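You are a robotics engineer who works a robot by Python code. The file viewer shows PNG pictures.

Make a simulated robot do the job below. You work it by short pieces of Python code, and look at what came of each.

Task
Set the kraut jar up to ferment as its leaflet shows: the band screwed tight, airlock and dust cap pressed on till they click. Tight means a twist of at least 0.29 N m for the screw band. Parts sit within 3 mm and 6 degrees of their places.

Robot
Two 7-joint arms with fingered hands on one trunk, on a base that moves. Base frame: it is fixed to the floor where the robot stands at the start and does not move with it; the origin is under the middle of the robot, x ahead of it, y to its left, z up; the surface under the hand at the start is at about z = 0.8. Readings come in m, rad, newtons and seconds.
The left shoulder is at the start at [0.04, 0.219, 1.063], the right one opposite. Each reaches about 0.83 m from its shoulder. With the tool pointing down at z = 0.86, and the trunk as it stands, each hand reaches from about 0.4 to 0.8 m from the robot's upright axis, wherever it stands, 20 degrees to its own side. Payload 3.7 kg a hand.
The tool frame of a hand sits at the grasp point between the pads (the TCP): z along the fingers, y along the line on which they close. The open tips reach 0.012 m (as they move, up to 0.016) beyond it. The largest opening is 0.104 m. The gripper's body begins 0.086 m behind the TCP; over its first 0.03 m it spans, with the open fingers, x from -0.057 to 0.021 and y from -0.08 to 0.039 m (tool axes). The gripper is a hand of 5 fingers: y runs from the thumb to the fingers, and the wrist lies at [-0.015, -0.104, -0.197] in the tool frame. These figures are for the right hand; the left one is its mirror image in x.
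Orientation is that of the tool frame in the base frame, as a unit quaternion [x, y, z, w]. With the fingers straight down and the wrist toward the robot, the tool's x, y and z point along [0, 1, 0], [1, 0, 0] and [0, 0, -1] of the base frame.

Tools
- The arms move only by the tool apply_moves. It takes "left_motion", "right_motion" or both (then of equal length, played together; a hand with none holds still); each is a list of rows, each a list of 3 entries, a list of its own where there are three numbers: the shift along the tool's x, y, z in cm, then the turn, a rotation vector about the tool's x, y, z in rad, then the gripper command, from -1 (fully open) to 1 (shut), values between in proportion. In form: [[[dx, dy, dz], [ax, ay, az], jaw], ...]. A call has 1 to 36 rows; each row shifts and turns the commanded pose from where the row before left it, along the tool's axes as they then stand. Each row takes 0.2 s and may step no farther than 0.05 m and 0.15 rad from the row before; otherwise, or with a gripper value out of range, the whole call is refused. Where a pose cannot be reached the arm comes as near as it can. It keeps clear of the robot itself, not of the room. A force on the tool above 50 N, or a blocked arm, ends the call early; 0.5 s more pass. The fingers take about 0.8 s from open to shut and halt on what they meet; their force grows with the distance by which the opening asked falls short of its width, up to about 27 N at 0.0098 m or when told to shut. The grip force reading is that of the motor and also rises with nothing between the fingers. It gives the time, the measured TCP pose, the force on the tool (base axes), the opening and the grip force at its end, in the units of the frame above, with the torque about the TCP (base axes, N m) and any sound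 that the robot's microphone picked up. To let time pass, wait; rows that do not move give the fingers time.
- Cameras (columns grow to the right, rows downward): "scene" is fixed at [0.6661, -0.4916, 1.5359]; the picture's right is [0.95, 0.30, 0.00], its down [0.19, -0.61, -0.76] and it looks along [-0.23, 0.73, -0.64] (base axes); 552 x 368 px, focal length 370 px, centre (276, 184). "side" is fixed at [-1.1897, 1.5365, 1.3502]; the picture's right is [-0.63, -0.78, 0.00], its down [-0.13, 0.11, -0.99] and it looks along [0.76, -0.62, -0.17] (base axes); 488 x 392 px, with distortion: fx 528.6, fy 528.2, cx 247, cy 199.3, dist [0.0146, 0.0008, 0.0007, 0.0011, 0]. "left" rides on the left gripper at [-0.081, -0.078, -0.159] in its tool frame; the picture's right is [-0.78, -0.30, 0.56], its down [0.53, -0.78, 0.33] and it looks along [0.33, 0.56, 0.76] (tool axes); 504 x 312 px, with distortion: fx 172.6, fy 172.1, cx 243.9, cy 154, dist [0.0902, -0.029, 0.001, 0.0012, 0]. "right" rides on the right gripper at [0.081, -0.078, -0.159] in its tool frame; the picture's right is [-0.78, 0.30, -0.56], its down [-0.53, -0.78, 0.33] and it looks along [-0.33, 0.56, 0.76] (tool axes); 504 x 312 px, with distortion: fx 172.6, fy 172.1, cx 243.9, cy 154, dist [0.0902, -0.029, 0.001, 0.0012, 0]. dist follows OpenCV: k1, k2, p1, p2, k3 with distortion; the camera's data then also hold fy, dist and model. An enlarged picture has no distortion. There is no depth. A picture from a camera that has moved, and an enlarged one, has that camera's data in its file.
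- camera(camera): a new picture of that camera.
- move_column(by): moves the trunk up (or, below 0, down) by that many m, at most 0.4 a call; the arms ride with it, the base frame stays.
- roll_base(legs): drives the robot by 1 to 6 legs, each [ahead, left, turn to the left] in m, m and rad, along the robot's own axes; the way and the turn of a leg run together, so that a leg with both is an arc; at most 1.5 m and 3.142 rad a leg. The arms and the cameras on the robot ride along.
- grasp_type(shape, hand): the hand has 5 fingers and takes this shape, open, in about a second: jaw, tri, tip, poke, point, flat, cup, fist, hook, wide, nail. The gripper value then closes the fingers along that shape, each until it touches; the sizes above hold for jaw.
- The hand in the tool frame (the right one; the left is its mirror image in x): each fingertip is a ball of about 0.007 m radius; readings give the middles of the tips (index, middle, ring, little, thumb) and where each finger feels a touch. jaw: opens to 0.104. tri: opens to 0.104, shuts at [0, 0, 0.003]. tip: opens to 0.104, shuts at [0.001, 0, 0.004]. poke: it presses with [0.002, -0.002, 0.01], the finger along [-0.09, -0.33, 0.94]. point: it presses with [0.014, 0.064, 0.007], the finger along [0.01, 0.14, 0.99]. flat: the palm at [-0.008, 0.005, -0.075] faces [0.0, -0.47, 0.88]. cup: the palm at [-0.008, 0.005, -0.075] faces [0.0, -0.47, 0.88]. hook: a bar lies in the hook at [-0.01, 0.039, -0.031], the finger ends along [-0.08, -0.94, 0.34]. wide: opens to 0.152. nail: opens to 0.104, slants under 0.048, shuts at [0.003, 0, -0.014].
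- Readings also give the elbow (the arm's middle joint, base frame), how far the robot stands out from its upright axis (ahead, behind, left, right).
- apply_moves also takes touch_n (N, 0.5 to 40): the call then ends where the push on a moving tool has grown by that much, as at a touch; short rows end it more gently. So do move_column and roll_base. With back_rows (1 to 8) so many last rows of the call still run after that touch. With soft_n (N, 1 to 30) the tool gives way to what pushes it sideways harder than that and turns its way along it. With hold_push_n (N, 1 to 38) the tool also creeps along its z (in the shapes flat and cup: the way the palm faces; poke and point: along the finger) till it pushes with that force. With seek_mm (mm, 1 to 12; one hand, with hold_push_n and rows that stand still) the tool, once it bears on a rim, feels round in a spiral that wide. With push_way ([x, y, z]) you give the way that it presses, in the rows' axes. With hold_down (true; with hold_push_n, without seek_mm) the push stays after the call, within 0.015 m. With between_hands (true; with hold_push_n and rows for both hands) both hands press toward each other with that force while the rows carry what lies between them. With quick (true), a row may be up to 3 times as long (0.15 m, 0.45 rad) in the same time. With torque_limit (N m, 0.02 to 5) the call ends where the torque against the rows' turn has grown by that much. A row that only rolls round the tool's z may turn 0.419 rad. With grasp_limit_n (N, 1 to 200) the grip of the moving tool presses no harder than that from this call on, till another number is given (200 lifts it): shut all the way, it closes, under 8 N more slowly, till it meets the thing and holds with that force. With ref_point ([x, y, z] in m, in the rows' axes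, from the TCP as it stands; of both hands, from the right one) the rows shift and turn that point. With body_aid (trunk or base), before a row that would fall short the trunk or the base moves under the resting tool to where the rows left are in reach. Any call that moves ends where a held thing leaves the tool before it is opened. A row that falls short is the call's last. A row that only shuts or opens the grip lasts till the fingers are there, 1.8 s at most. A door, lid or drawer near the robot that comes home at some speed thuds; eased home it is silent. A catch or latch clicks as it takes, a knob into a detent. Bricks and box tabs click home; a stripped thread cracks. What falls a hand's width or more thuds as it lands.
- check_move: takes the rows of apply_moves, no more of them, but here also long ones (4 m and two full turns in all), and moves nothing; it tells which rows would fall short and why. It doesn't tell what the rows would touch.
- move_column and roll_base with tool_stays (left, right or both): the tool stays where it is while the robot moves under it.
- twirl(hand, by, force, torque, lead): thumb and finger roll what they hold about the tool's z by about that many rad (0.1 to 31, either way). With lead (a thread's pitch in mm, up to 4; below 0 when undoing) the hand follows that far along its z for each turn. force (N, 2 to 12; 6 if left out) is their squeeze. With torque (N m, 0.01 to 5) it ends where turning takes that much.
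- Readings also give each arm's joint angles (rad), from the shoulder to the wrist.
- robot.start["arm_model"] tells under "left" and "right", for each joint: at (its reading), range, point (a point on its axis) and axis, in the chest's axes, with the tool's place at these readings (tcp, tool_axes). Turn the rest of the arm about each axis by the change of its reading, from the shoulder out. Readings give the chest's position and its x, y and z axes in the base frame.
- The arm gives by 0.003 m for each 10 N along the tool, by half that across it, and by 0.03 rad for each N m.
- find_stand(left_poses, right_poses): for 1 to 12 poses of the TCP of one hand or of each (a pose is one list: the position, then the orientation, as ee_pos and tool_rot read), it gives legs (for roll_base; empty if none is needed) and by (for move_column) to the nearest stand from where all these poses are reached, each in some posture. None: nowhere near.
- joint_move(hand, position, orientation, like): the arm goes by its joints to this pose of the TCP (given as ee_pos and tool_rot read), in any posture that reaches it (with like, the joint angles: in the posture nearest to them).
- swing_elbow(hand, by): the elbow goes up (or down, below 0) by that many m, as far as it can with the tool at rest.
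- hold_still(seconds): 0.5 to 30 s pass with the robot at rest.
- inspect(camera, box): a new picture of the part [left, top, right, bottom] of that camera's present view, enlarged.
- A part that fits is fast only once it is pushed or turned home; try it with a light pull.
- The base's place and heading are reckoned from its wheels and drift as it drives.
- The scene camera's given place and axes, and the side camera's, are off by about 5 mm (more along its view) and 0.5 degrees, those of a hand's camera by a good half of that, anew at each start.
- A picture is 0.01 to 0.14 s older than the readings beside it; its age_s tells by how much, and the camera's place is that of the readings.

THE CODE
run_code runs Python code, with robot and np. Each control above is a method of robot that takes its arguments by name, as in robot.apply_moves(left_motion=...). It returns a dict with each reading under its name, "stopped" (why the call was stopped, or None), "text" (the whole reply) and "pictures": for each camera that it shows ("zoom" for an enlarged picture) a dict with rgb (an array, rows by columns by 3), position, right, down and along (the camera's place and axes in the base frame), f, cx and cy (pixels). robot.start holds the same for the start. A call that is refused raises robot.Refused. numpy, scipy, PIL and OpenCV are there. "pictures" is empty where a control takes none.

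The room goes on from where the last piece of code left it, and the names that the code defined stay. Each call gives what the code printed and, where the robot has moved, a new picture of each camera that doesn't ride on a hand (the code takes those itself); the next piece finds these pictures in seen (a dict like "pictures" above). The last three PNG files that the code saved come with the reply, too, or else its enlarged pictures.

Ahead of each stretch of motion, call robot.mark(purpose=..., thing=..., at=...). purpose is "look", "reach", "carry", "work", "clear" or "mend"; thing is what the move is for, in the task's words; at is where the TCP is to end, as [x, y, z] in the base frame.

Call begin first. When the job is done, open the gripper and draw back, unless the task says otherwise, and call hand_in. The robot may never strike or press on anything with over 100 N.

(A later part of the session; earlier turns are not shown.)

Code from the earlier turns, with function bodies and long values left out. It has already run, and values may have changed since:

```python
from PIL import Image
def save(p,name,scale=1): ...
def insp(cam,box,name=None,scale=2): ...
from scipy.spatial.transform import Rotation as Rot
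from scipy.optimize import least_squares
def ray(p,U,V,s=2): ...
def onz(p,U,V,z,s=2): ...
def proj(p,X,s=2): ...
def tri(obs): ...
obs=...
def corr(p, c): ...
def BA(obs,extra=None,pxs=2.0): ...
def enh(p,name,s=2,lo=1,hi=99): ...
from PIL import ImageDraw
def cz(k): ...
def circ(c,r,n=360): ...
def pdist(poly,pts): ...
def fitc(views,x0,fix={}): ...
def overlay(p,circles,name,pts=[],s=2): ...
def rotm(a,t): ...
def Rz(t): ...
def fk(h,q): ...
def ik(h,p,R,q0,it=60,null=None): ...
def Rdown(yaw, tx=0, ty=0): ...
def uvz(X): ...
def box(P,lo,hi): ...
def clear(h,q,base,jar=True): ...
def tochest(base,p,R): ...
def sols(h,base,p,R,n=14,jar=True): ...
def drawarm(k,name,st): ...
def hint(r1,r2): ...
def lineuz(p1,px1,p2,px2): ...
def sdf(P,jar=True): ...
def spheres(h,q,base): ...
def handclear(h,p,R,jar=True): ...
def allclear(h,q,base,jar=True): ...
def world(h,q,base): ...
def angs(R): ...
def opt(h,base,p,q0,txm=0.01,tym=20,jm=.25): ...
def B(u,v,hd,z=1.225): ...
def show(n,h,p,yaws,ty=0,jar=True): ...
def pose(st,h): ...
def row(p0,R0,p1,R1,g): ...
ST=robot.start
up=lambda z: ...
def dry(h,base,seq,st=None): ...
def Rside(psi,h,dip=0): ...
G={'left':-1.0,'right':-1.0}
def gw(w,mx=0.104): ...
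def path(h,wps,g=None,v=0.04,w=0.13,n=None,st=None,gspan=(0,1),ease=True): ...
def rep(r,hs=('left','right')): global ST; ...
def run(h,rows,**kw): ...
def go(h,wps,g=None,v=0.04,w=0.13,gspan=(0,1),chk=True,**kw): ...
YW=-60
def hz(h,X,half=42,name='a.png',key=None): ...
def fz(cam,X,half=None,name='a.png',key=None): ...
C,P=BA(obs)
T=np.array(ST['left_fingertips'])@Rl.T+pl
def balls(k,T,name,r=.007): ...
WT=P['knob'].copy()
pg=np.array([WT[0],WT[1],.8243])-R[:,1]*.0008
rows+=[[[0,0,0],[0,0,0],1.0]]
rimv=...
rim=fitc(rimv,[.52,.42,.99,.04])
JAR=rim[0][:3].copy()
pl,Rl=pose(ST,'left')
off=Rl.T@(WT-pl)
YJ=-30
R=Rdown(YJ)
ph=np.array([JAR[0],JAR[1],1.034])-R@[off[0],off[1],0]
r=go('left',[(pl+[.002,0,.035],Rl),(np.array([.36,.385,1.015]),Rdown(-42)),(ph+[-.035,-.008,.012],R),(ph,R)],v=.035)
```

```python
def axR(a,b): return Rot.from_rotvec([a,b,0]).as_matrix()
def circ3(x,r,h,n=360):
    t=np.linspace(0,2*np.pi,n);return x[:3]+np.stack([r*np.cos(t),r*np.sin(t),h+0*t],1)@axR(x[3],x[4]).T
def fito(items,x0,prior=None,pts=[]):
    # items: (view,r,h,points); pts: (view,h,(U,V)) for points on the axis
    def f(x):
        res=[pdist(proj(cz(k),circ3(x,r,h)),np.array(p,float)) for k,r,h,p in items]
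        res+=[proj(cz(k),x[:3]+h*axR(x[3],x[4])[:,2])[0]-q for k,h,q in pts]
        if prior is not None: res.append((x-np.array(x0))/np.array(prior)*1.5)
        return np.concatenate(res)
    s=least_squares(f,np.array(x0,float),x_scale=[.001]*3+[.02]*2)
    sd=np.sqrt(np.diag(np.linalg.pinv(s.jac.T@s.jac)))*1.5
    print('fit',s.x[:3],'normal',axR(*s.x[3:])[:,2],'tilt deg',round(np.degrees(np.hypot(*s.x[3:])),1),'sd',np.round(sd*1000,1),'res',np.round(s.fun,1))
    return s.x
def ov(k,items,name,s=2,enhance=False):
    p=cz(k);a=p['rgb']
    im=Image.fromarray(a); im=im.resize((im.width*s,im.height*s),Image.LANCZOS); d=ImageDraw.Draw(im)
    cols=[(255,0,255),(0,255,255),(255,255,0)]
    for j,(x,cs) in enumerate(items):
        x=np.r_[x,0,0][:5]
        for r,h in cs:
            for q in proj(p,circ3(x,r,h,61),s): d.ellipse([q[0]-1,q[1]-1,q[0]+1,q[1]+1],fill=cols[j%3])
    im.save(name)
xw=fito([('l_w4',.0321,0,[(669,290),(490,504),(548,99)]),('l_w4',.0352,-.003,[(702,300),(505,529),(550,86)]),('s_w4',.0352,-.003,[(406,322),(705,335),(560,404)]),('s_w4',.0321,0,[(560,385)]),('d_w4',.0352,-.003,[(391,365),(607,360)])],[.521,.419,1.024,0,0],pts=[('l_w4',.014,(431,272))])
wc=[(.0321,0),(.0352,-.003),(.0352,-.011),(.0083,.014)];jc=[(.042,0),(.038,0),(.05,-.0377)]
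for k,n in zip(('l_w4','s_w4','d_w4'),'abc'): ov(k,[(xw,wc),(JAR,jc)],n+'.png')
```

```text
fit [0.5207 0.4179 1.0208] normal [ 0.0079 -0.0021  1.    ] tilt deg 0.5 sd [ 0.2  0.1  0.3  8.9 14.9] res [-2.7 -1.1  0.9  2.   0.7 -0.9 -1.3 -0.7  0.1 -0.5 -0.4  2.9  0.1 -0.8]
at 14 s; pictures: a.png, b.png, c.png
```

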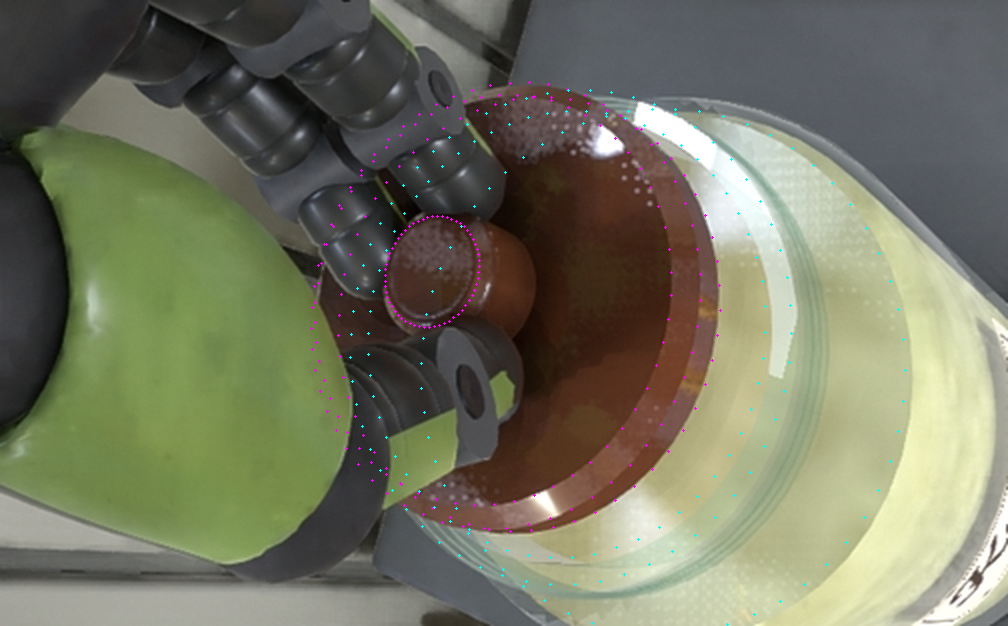

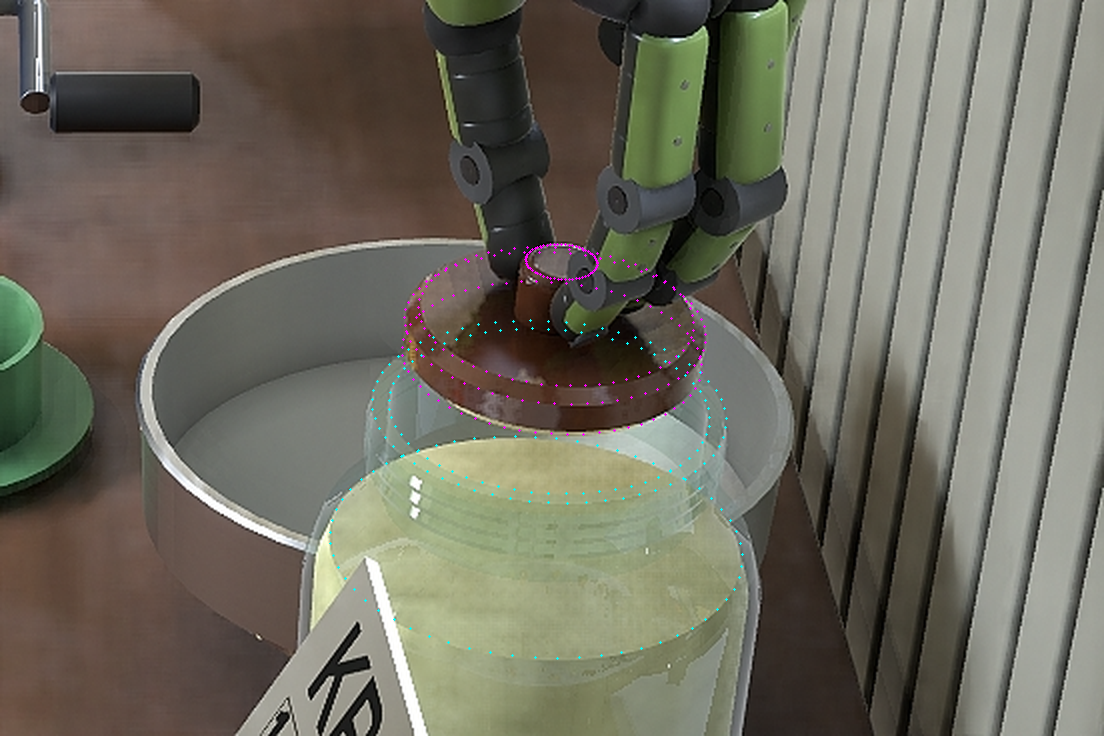

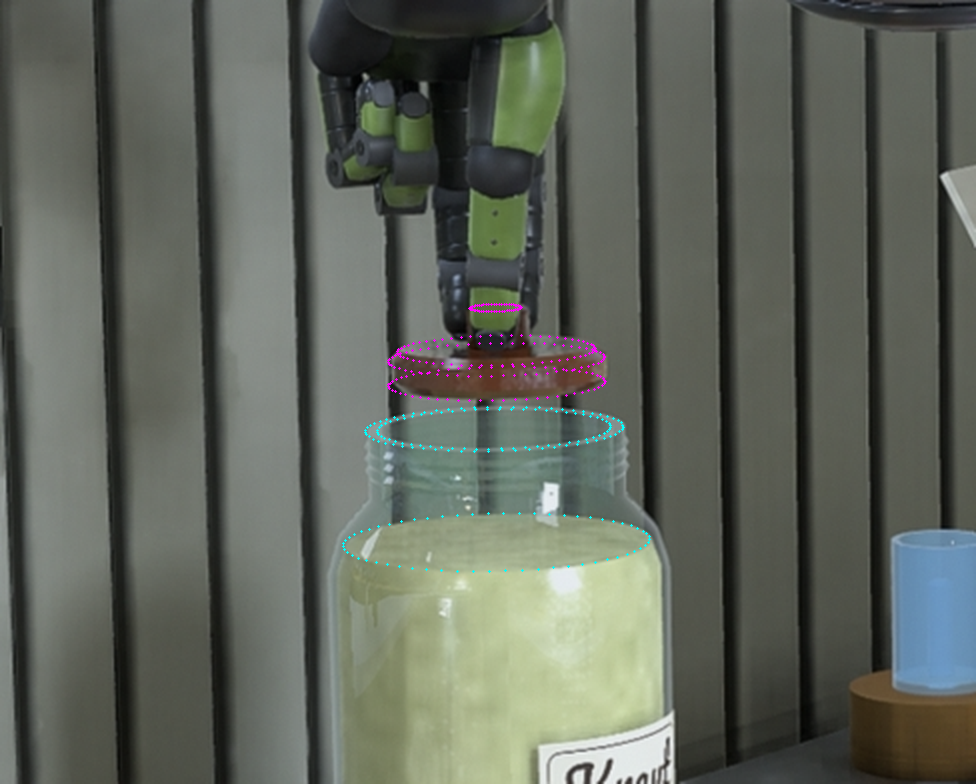

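```python
pl,Rl=pose(ST,'left')
def wrow(h,d,g=None,st=None):
    _,R=pose(st or ST,h);return [(R.T@np.array(d,float)*100).tolist(),[0,0,0],G[h] if g is None else g]
rows=[wrow('left',[.0002,.001,-.005])]+[wrow('left',[0,0,-.005])]*8+[wrow('left',[0,0,-.003])]*5
r=run('left',rows,touch_n=2.5)
hz('left',pl-up(.06),70,key='l_w5');fz('scene',JAR+up(.0),name='b.png',key='s_w5');fz('side',JAR+up(.0),name='c.png',key='d_w5')
```

```text
t 16.4 stopped: stopped in row 12 (left hand): the force on the tool changed by as much as was asked; the commanded pose now lies on the row's line, as far along as the tool got
left [0.521  0.4214 0.9859] (-30, 0, 0) F [-1.8, 1.2, -0.9] M [0.0, -0.02, 0.0] w 0.0097 gf 15.0 q [1.293, 1.285, -1.354, 1.473, 1.756, -0.909, -0.442] el [0.1435, 0.5168, 1.2049]
  > left_touch: [[-0.0061, 0.0078, 0.0037], [0.0063, 0.0064, 0.0048], -, -, [0.0002, -0.0111, 0.0032]]
  > left joints allow a turn about the tool's z of: [1.396, -3.491]
  > stopped in row 12 (left hand): the force on the tool changed by as much as was asked; the commanded pose now lies on the row's line, as far along as the tool got
chest [0.0031, 0.0024, 1.2306] base [0.001, 0.0025, -0.0]
at 16 s; pictures: scene, side, a.png, b.png, c.png
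```

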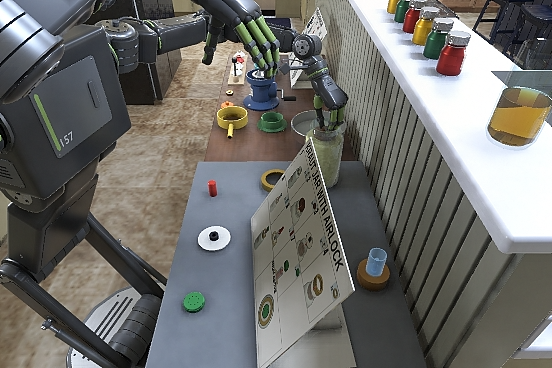

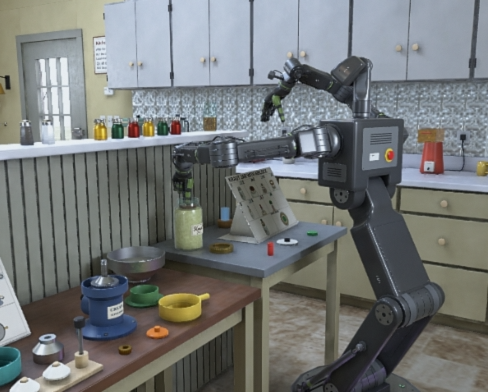

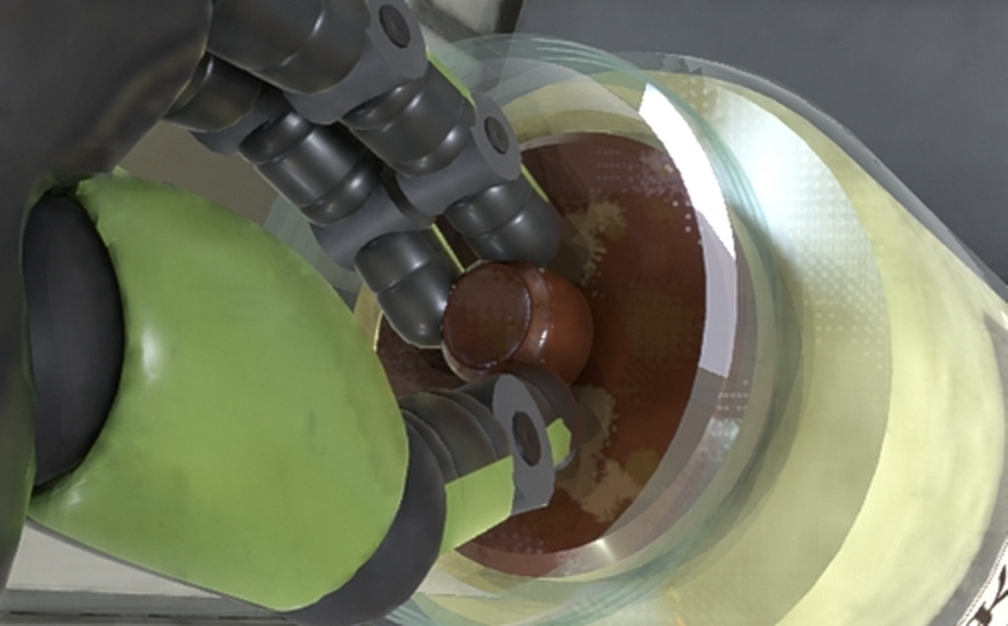

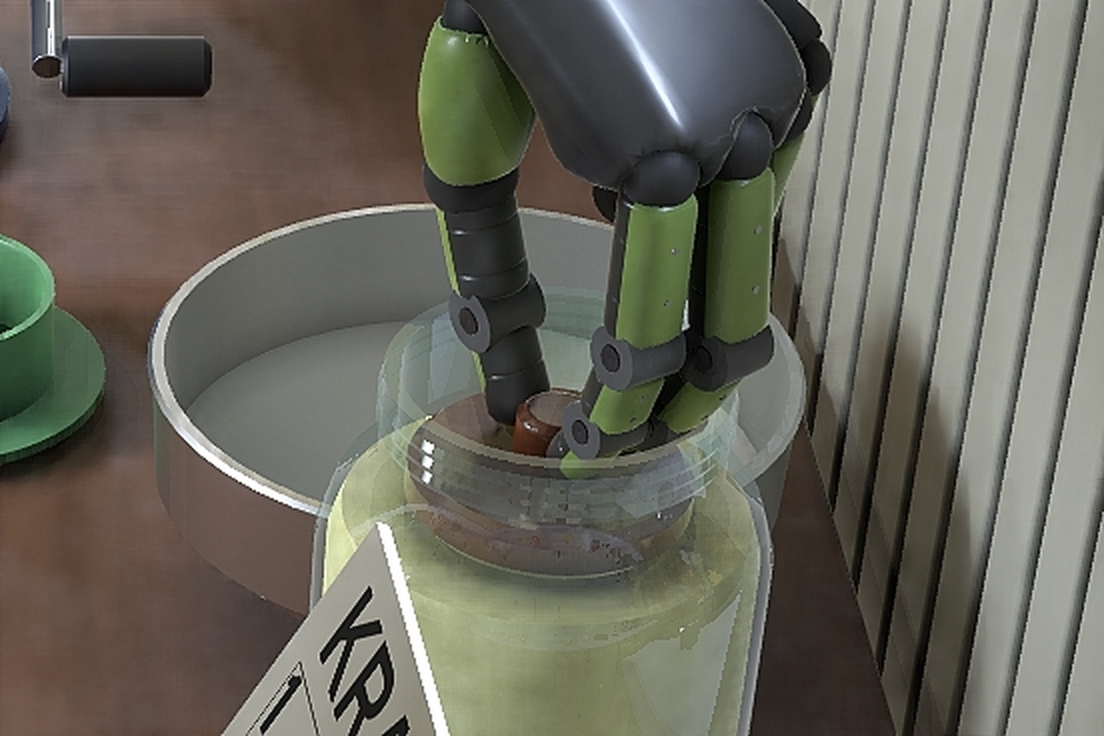

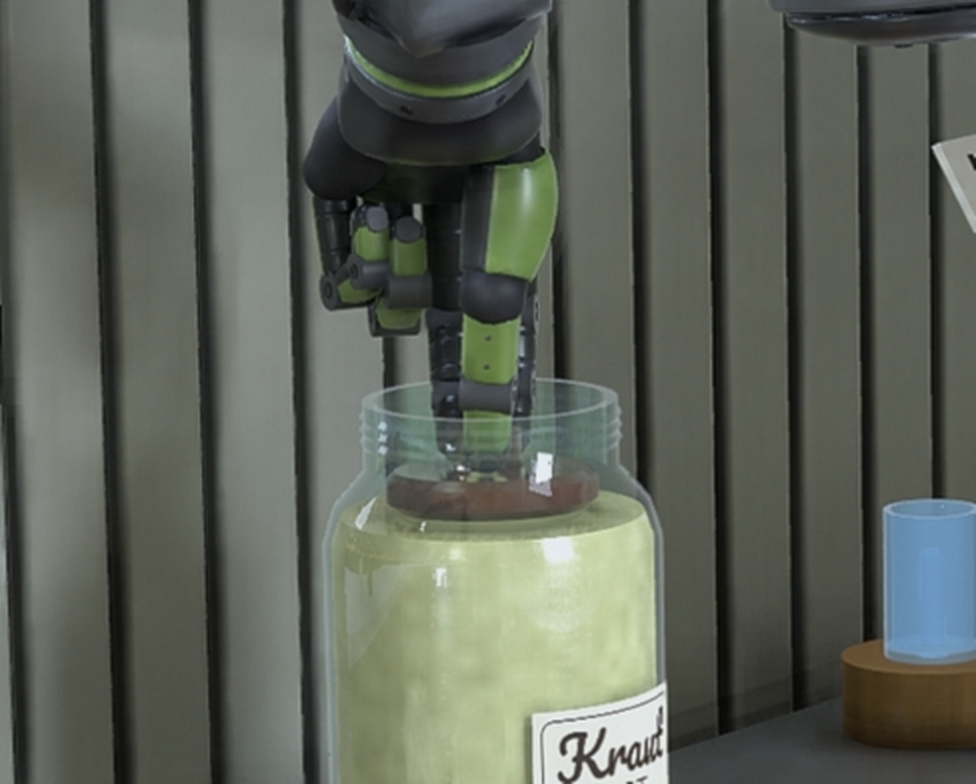

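```python
xw=fito([('l_w5',.0321,0,[(597,146),(545,554)]),('l_w5',.0352,-.003,[(600,133),(560,577),(377,345)]),('d_w5',.0352,-.003,[(386,485),(600,480)]),('d_w5',.0325,-.012,[(493,520)]),('s_w5',.0325,-.012,[(560,574)])],[.521,.419,.972,0,0],pts=[('l_w5',.014,(490,318)),('s_w5',.014,(560,409))],prior=[1,1,1,.02,.02])
wc=[(.0321,0),(.0352,-.003),(.0325,-.012),(.0083,.014)]
for k,n in zip(('l_w5','s_w5','d_w5'),'abc'): ov(k,[(xw,wc),(JAR,jc)],n+'.png')
print(robot.hold_still.__doc__)
```

```text
fit [0.5199 0.4192 0.9708] normal [ 0.0459 -0.0083  0.9989] tilt deg 2.7 sd [0.2 0.1 0.2 7.5 7.7] res [-1.1 -0.6 -1.3 -1.7 -1.5 -1.7  2.5 -1.8 -2.7 -1.8 -1.2 -4.8  0.5 -0.   0.  -0.   0.6  3.4]
None
at 16 s; pictures: a.png, b.png, c.png
```

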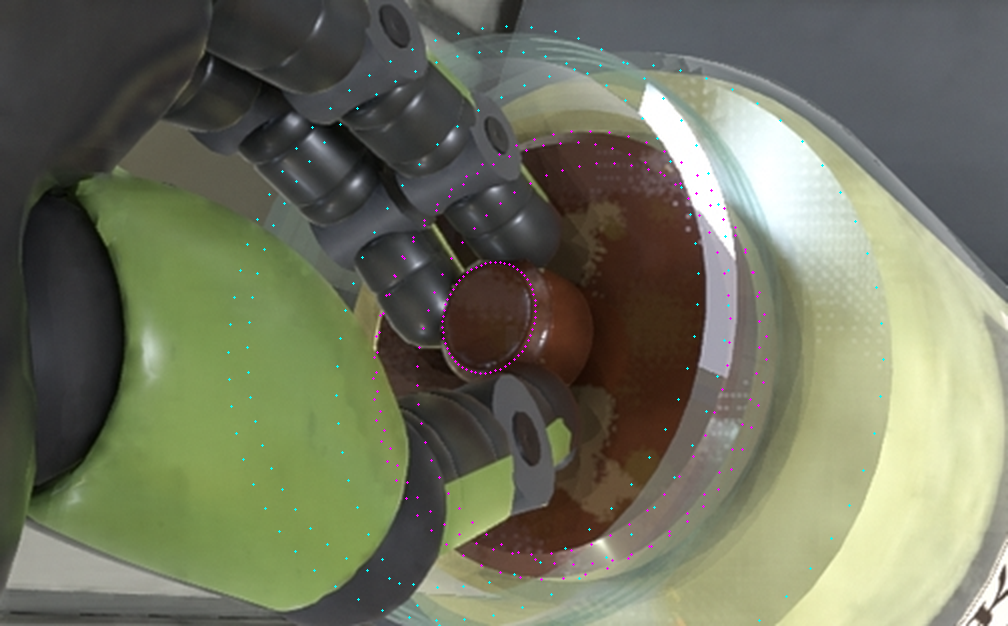

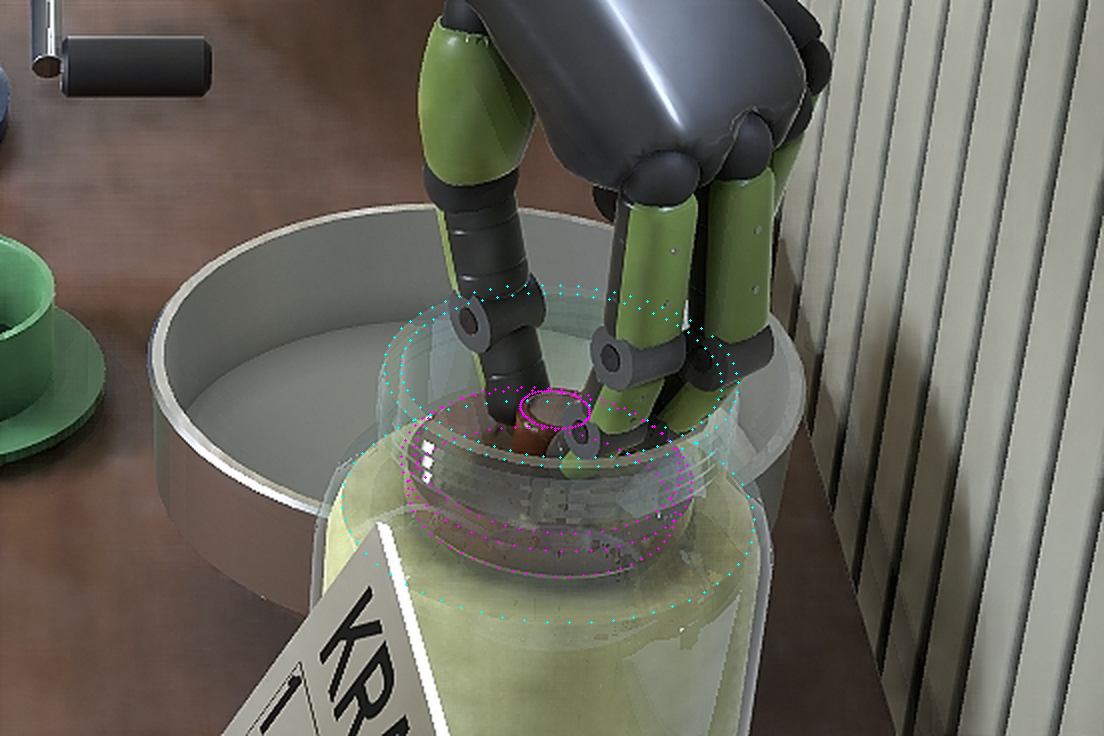

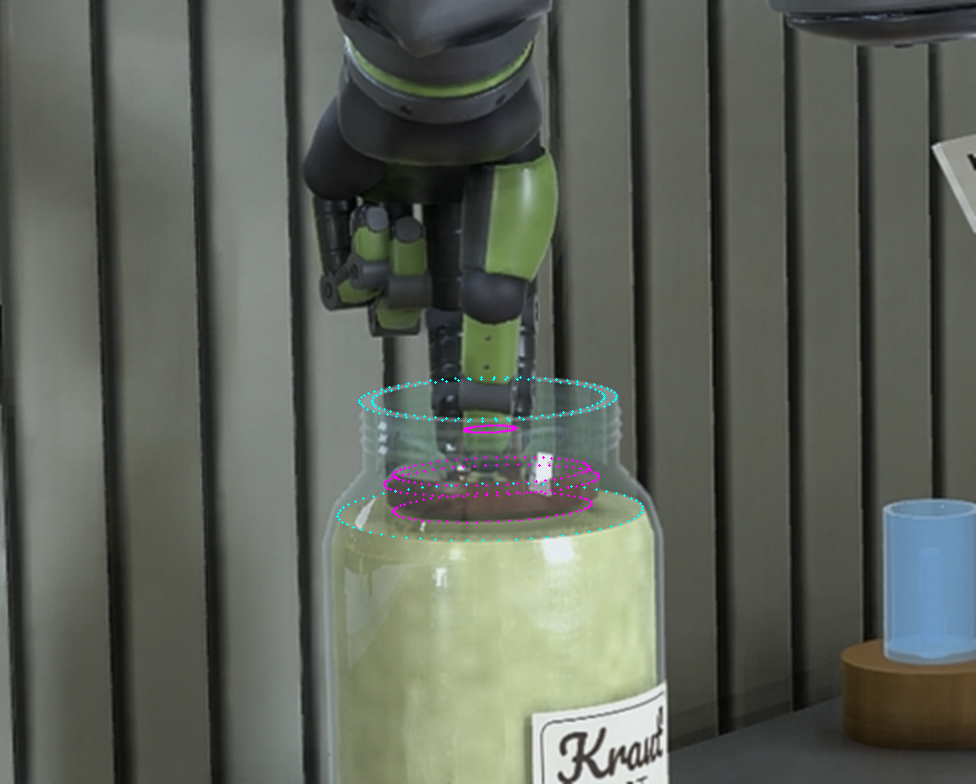

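```python
pl,Rl=pose(ST,'left')
robot.mark(purpose='clear',thing='weight',at=(pl+up(.04)).tolist())
g=gw(.023)
rows=[[[0,0,0],[0,0,0],g],wrow('left',[0,0,.004],g),wrow('left',[0,0,.010],g),wrow('left',[0,0,.015],gw(.028)),wrow('left',[0,0,.011],gw(.036))]
r=run('left',rows)
hz('left',JAR-up(.02),60,key='l_w6');fz('scene',JAR+up(.0),name='b.png',key='s_w6');fz('side',JAR+up(.0),name='c.png',key='d_w6')
```

```text
t 18.5 stopped: None
left [0.5217 0.4206 1.0263] (-30, 0, 0) F [0.7, -0.1, -0.3] M [0.01, 0.01, 0.03] w 0.0365 gf 0.1 q [1.36, 1.29, -1.311, 1.485, 1.744, -1.014, -0.403] el [0.1477, 0.5176, 1.2102]
  > left joints allow a turn about the tool's z of: [1.396, -3.491]
chest [0.0031, 0.0022, 1.2306] base [0.0011, 0.0025, -0.0]
at 19 s; pictures: scene, side, a.png, b.png, c.png
```

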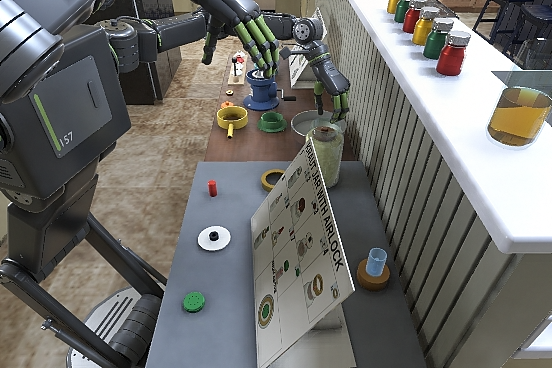

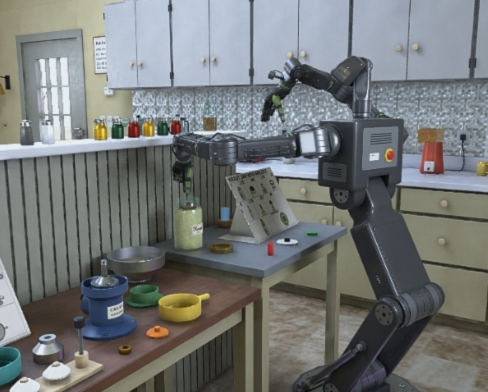

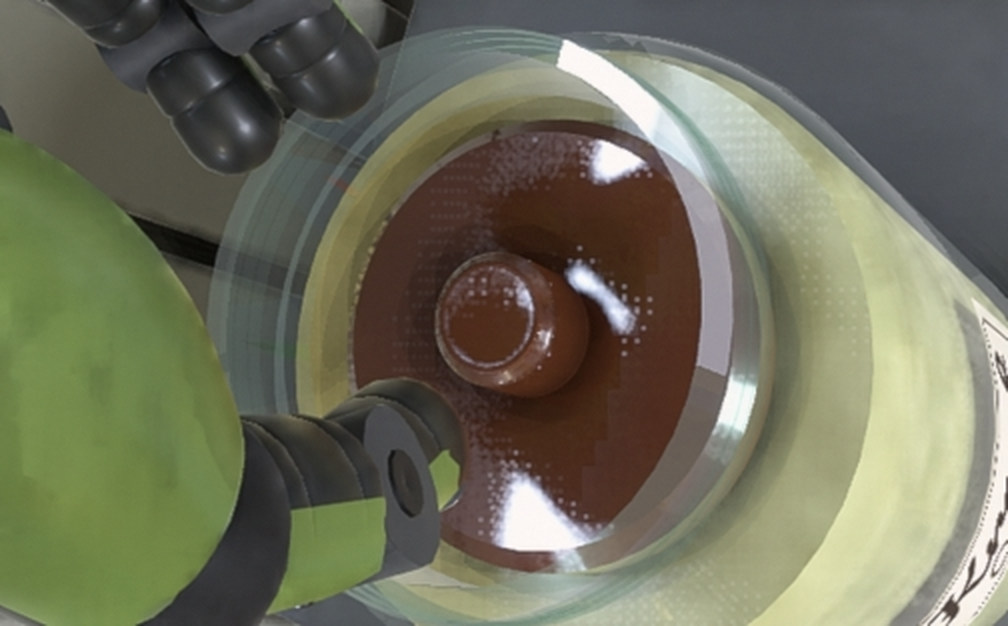

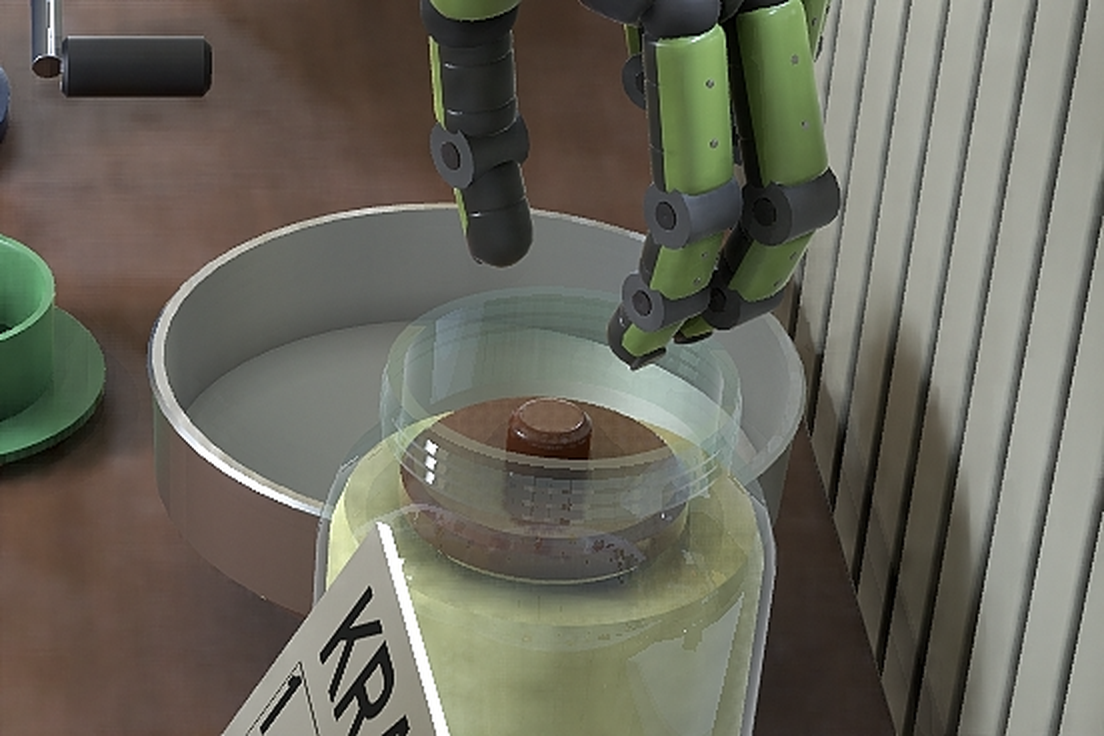

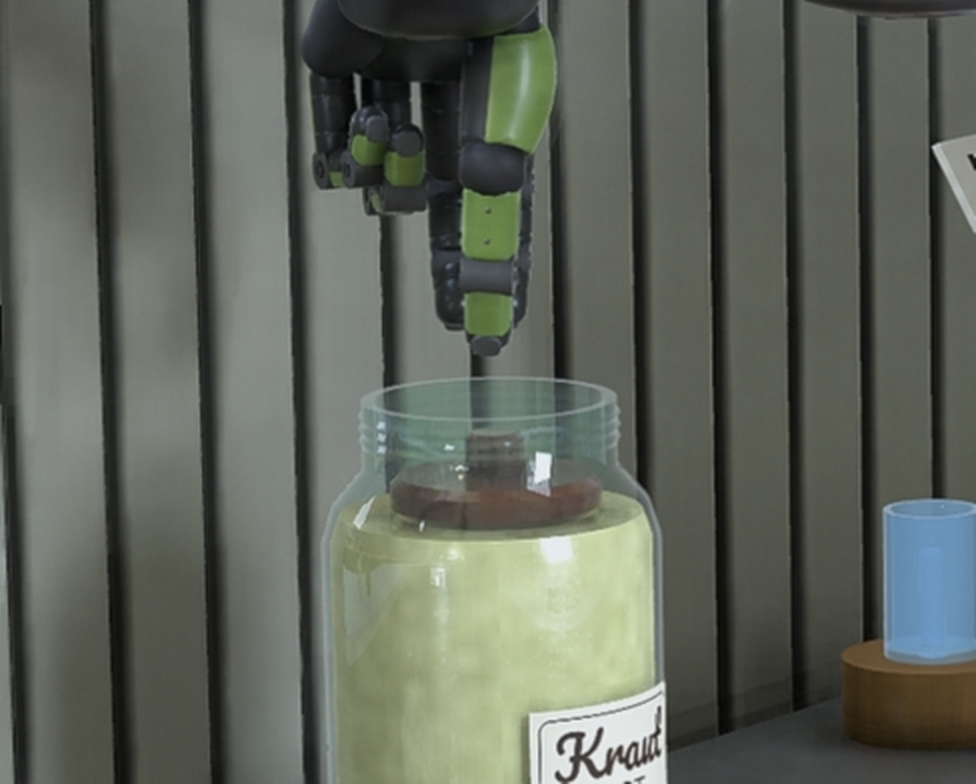

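```python
def fitj(items,pts,x0,free_cam=[]):
    # objects: 0 jar, 1 part; each (x,y,z) upright. hand views get a free 3D shift
    n=len(x0)
    def cam(k,x):
        p=cz(k)
        if k in free_cam: i=n+3*free_cam.index(k);p['position']=p['position']+x[i:i+3]
        return p
    def f(x):
        res=[pdist(proj(cam(k,x),circ(x[3*o:3*o+3]+[0,0,h],r)),np.array(p,float)) for o,k,r,h,p in items]
        res+=[proj(cam(k,x),x[3*o:3*o+3]+[0,0,h])[0]-q for o,k,h,q in pts]
        res.append(x[n:]/.001)
        return np.concatenate(res)
    s=least_squares(f,np.r_[x0,np.zeros(3*len(free_cam))],x_scale=.001)
    print(s.x[:n].reshape(-1,3),'cam shift',s.x[n:]*1000,'\nres',np.round(s.fun,1));return s.x[:n].reshape(-1,3)
X=fitj([(0,'d_w6',.042,0,[(361,402),(619,396),(490,378),(490,419)]),(0,'d_w6',.05,-.0377,[(341,516),(648,509),(495,541)]),
 (0,'s_w6',.042,0,[(384,364),(739,386),(550,286)]),(0,'s_w6',.05,-.0377,[(342,498),(758,520),(560,622)]),
 (0,'l_w6',.042,0,[(209,330),(490,28),(733,320)]),(0,'l_w6',.05,-.0377,[(874,365),(296,365),(610,49)]),
 (1,'d_w6',.0352,-.004,[(391,494),(603,489)]),(1,'l_w6',.0352,-.003,[(555,120),(565,573),(351,345)])],
 [(1,'s_w6',.014,(551,417)),(1,'l_w6',.014,(491,316))],np.r_[JAR,JAR-up(.026)],['l_w6'])
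print('offset mm',(X[1]-X[0])*1000)
for k,n in zip(('l_w6','s_w6'),'ab'): ov(k,[(X[1],wc),(X[0],jc)],n+'.png')
```

```text
[[0.5213 0.4182 0.9951]
 [0.5197 0.4174 0.9692]] cam shift [ 0.0795 -1.8053 -0.1367] 
res [ 0.7  0.7 -1.9 -0.7 -0.9  3.6  1.8  0.7 -0.  -0.2  0.6  3.2 -1.8  0.2 -2.3 -1.1  1.   0.7  2.2  0.3  0.7 -0.4  0.4 -1.5 -1.1  1.1  0.6  0.9  0.1
 -1.8 -0.1]
offset mm [ -1.5679  -0.784  -25.9369]
at 19 s; pictures: a.png, b.png
```

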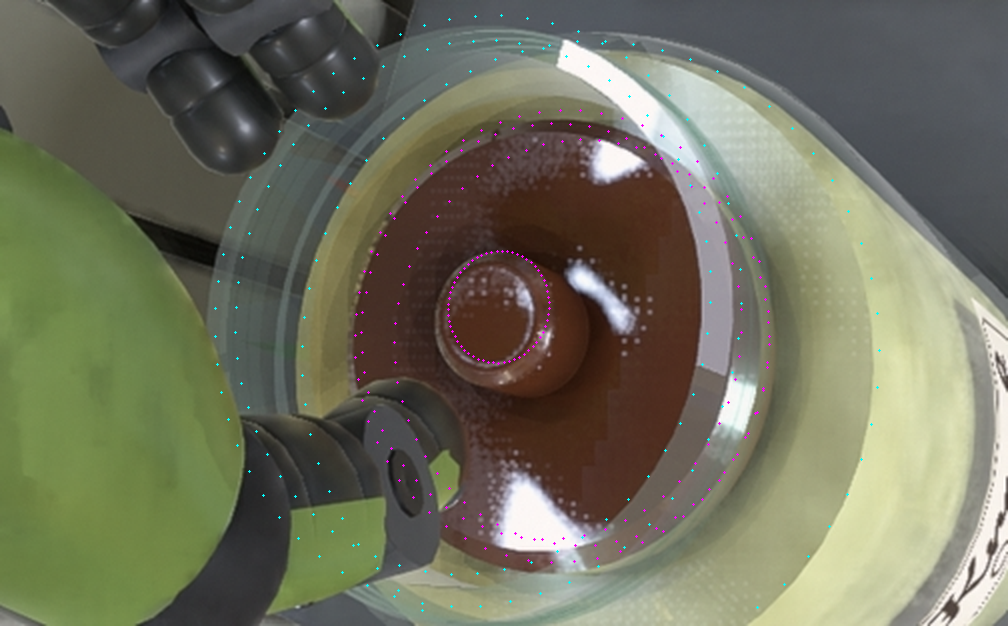

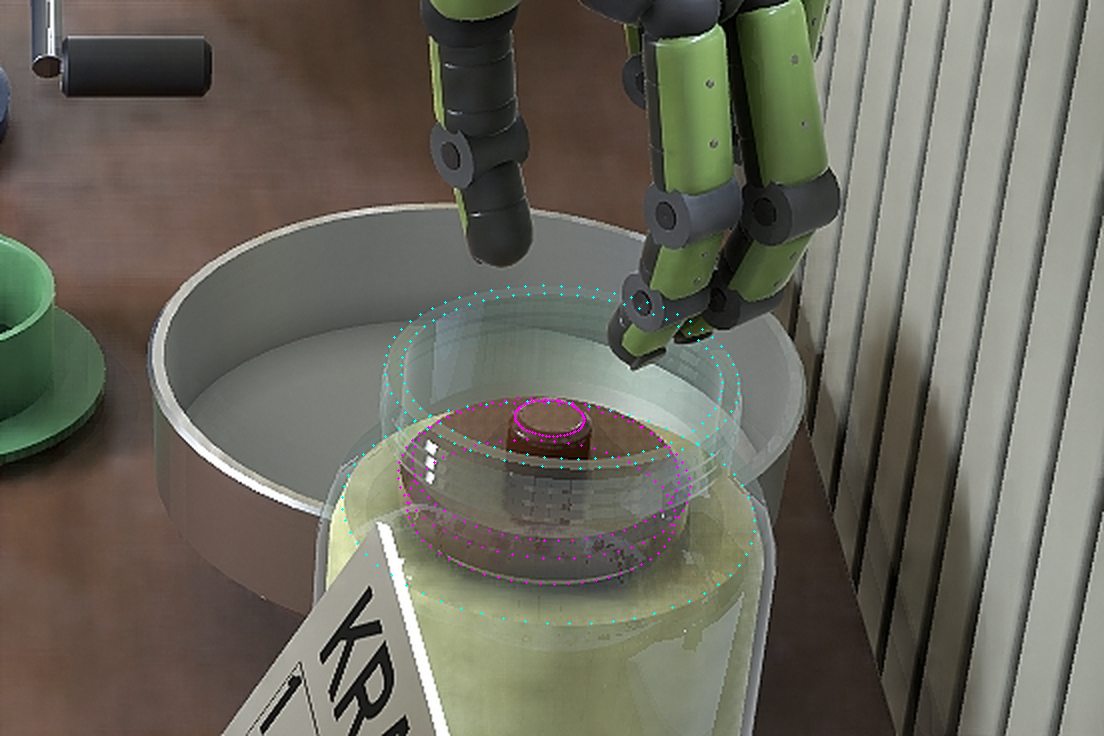

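```python
JAR=X[0].copy()
def cur_base(st=None):
    st=st or ST;c=st['chest position'];return (c[0],c[1],st['robot x, y, heading'][2],c[2])
def pathclear(h,poses=None,jar=True,base=None,q=None,W=None):
    poses=poses or path.poses;base=base or cur_base();q=np.array(ST[h+'_joint angles']) if q is None else q;worst=(9,);wh=(9,)
    for i,(p,R) in enumerate(poses):
        pc,Rc=tochest(base,p,R);q,e=ik(h,pc,Rc,q,20);c=clear(h,q,base,jar);c2=handclear(h,p,R,jar)
        if c[0]<worst[0]: worst=c+(i,)
        if c2[0]<wh[0]: wh=c2+(i,)
    print('clear arm',worst,'hand',wh,'of',len(poses),'end q',np.round(q,2),'err',round(e,4));return q
LID=P['grom'].copy();YL=-65
wp=[(np.array([.46,.385,1.035]),Rdown(-38)),(np.array([.355,.24,.97]),Rdown(-55)),(LID+[0,.015,.07],Rdown(YL)),(LID+up(.035),Rdown(YL))]
rows=path('left',wp,g=gw(.046),v=.04);pathclear('left')
robot.mark(purpose='reach',thing='lid',at=LID.tolist())
r=go('left',wp,g=gw(.046))
hz('left',LID,60,key='l_l2');ov('l_l2',[(LID,[(.0122,0),(.042,-.0122)])],'a.png');fz('side',LID+up(.02),name='c.png',key='d_l2')
```

```text
clear arm (0.047, 'fing', 'jar', 3) hand (0.047, 'fing', 'jar', 3) of 14 end q [ 0.94  0.92 -1.59  2.24  0.74 -0.79  0.34] err 0.0
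t 21.8 stopped: None
left [0.3152 0.0785 0.8549] (-65, 0, 0) F [0.1, -0.4, 1.3] M [0.01, -0.01, 0.01] w 0.0446 gf 0.0 q [0.937, 0.911, -1.562, 2.244, 0.757, -0.822, 0.332] el [0.2086, 0.4598, 1.1065]
  > left joints allow a turn about the tool's z of: [3.84, -1.92]
chest [0.0028, 0.0012, 1.2283] base [0.001, 0.0025, -0.0]
at 22 s; pictures: scene, side, a.png, c.png
```

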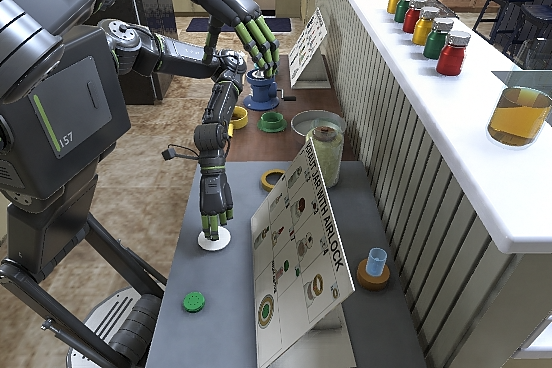

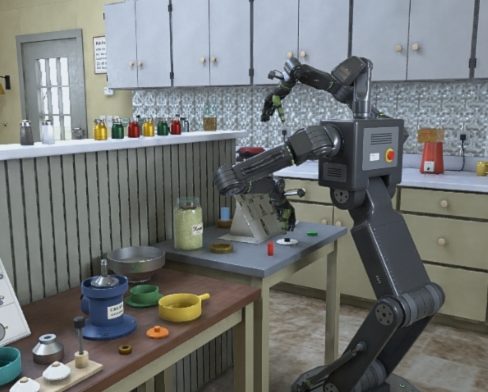

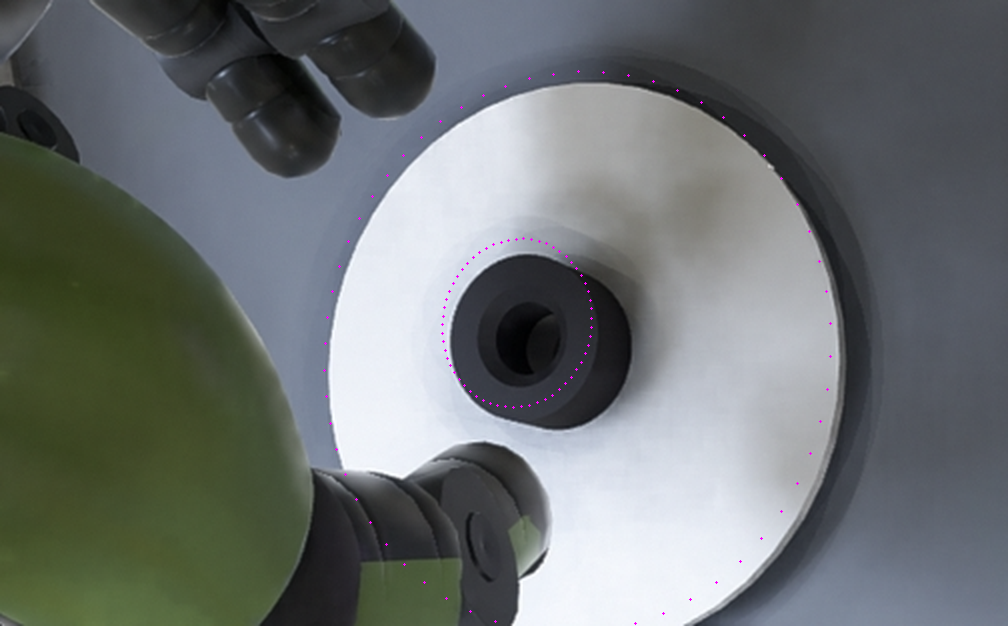

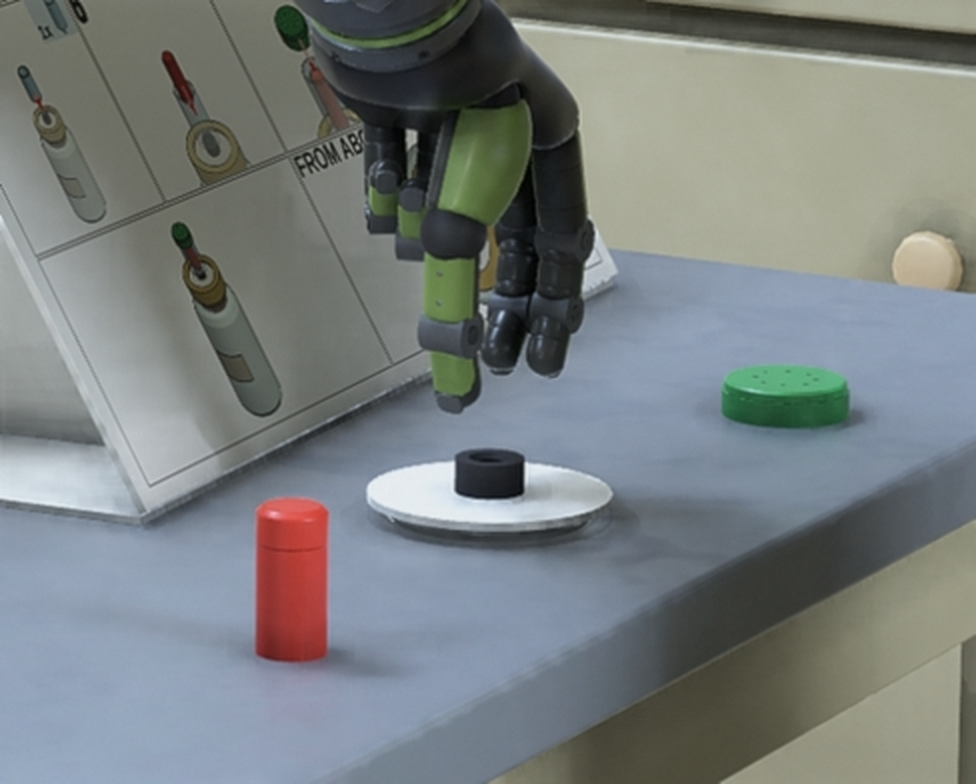

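```python
x=fito([('l_l2',.042,-.0122,[(329,370),(597,82),(839,350),(420,151),(770,168),(760,570)]),('l_l2',.0122,0,[(450,345),(527,254),(598,335),(520,420)])],np.r_[LID,0,0],prior=[.005,.005,.002,.001,.001],pts=[('l_l2',0,(523,337))])
print(fitc([('l_l2',[(329,370),(597,82),(839,350),(420,151),(770,168),(760,570)])],np.r_[LID-up(.0122),.042],{2:.8085}))
print(fitc([('l_l2',[(450,345),(527,254),(598,335),(520,420)])],np.r_[LID,.012],{2:.8205}))
pl,Rl=pose(ST,'left');T=np.array(ST['left_fingertips'])@Rl.T+pl
balls('d_l2',T,'a.png')
```

```text
fit [0.3119 0.0812 0.8206] normal [-0.0001  0.0002  1.    ] tilt deg 0.0 sd [0.2 0.1 0.5 1.  1. ] res [-0.1  1.  -0.9  2.8 -1.5  1.7 -1.8 -1.8 -1.1 -2.4 -1.7 -1.3 -0.3  0.6  0.1 -0.3 -0.2]
(array([0.3121, 0.0812, 0.8085, 0.0421]), np.float64(1.3))
(array([0.3119, 0.0811, 0.8205, 0.0119]), np.float64(0.22))
at 22 s; pictures: a.png
```

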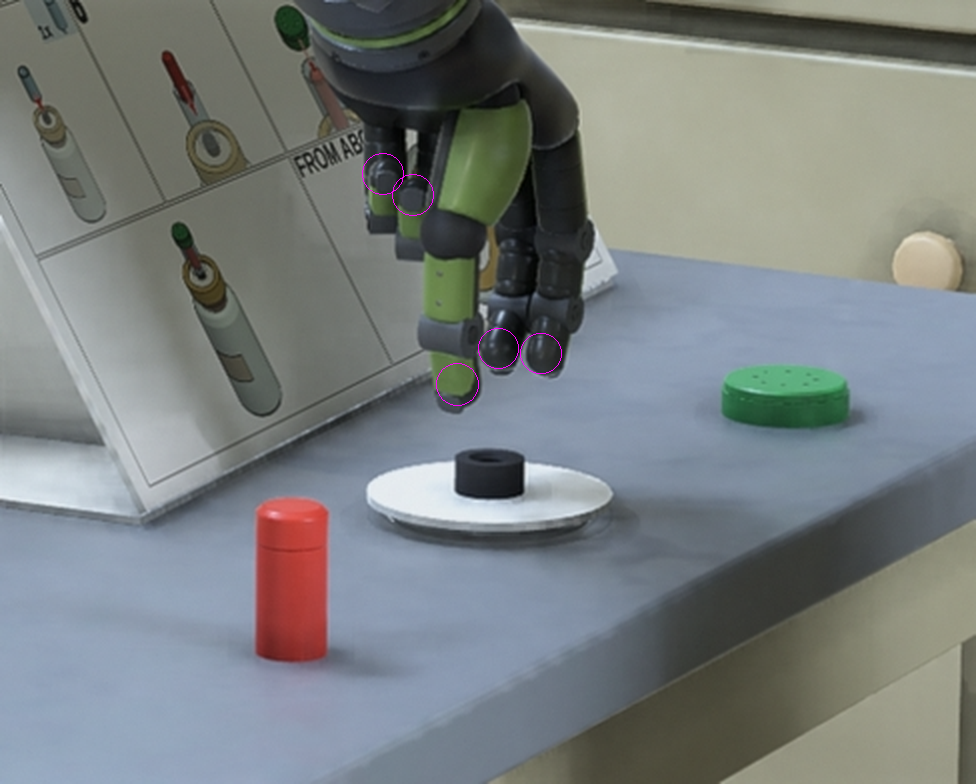

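```python
R=Rdown(YL);pg=np.array([x[0],x[1],.8215])+R@[.0005,.0003,0]
robot.mark(purpose='reach',thing='lid',at=pg.tolist())
rows=path('left',[(pg,R)],g=gw(.038),v=.015)+[[[0,0,0],[0,0,0],1.0]]
r=run('left',rows,grasp_limit_n=10)
hz('left',LID,66,key='l_l3');fz('side',LID+up(.02),name='c.png',key='d_l3')
```

```text
t 24.5 stopped: None
left [0.3111 0.0802 0.8218] (-65, 0, 0) F [-0.6, 0.6, 0.7] M [-0.02, 0.0, 0.01] w 0.0153 gf 7.7 q [0.878, 0.901, -1.604, 2.171, 0.684, -0.733, 0.319] el [0.2043, 0.455, 1.0937]
  > left_touch: [[-0.0062, 0.0072, 0.0038], [0.0072, 0.0091, 0.0036], -, -, [0.0013, -0.0122, 0.0027]]
  > left joints allow a turn about the tool's z of: [4.014, -2.094]
chest [0.0017, 0.0022, 1.23] base [0.001, 0.0025, -0.0]
at 24 s; pictures: scene, side, a.png, c.png
```

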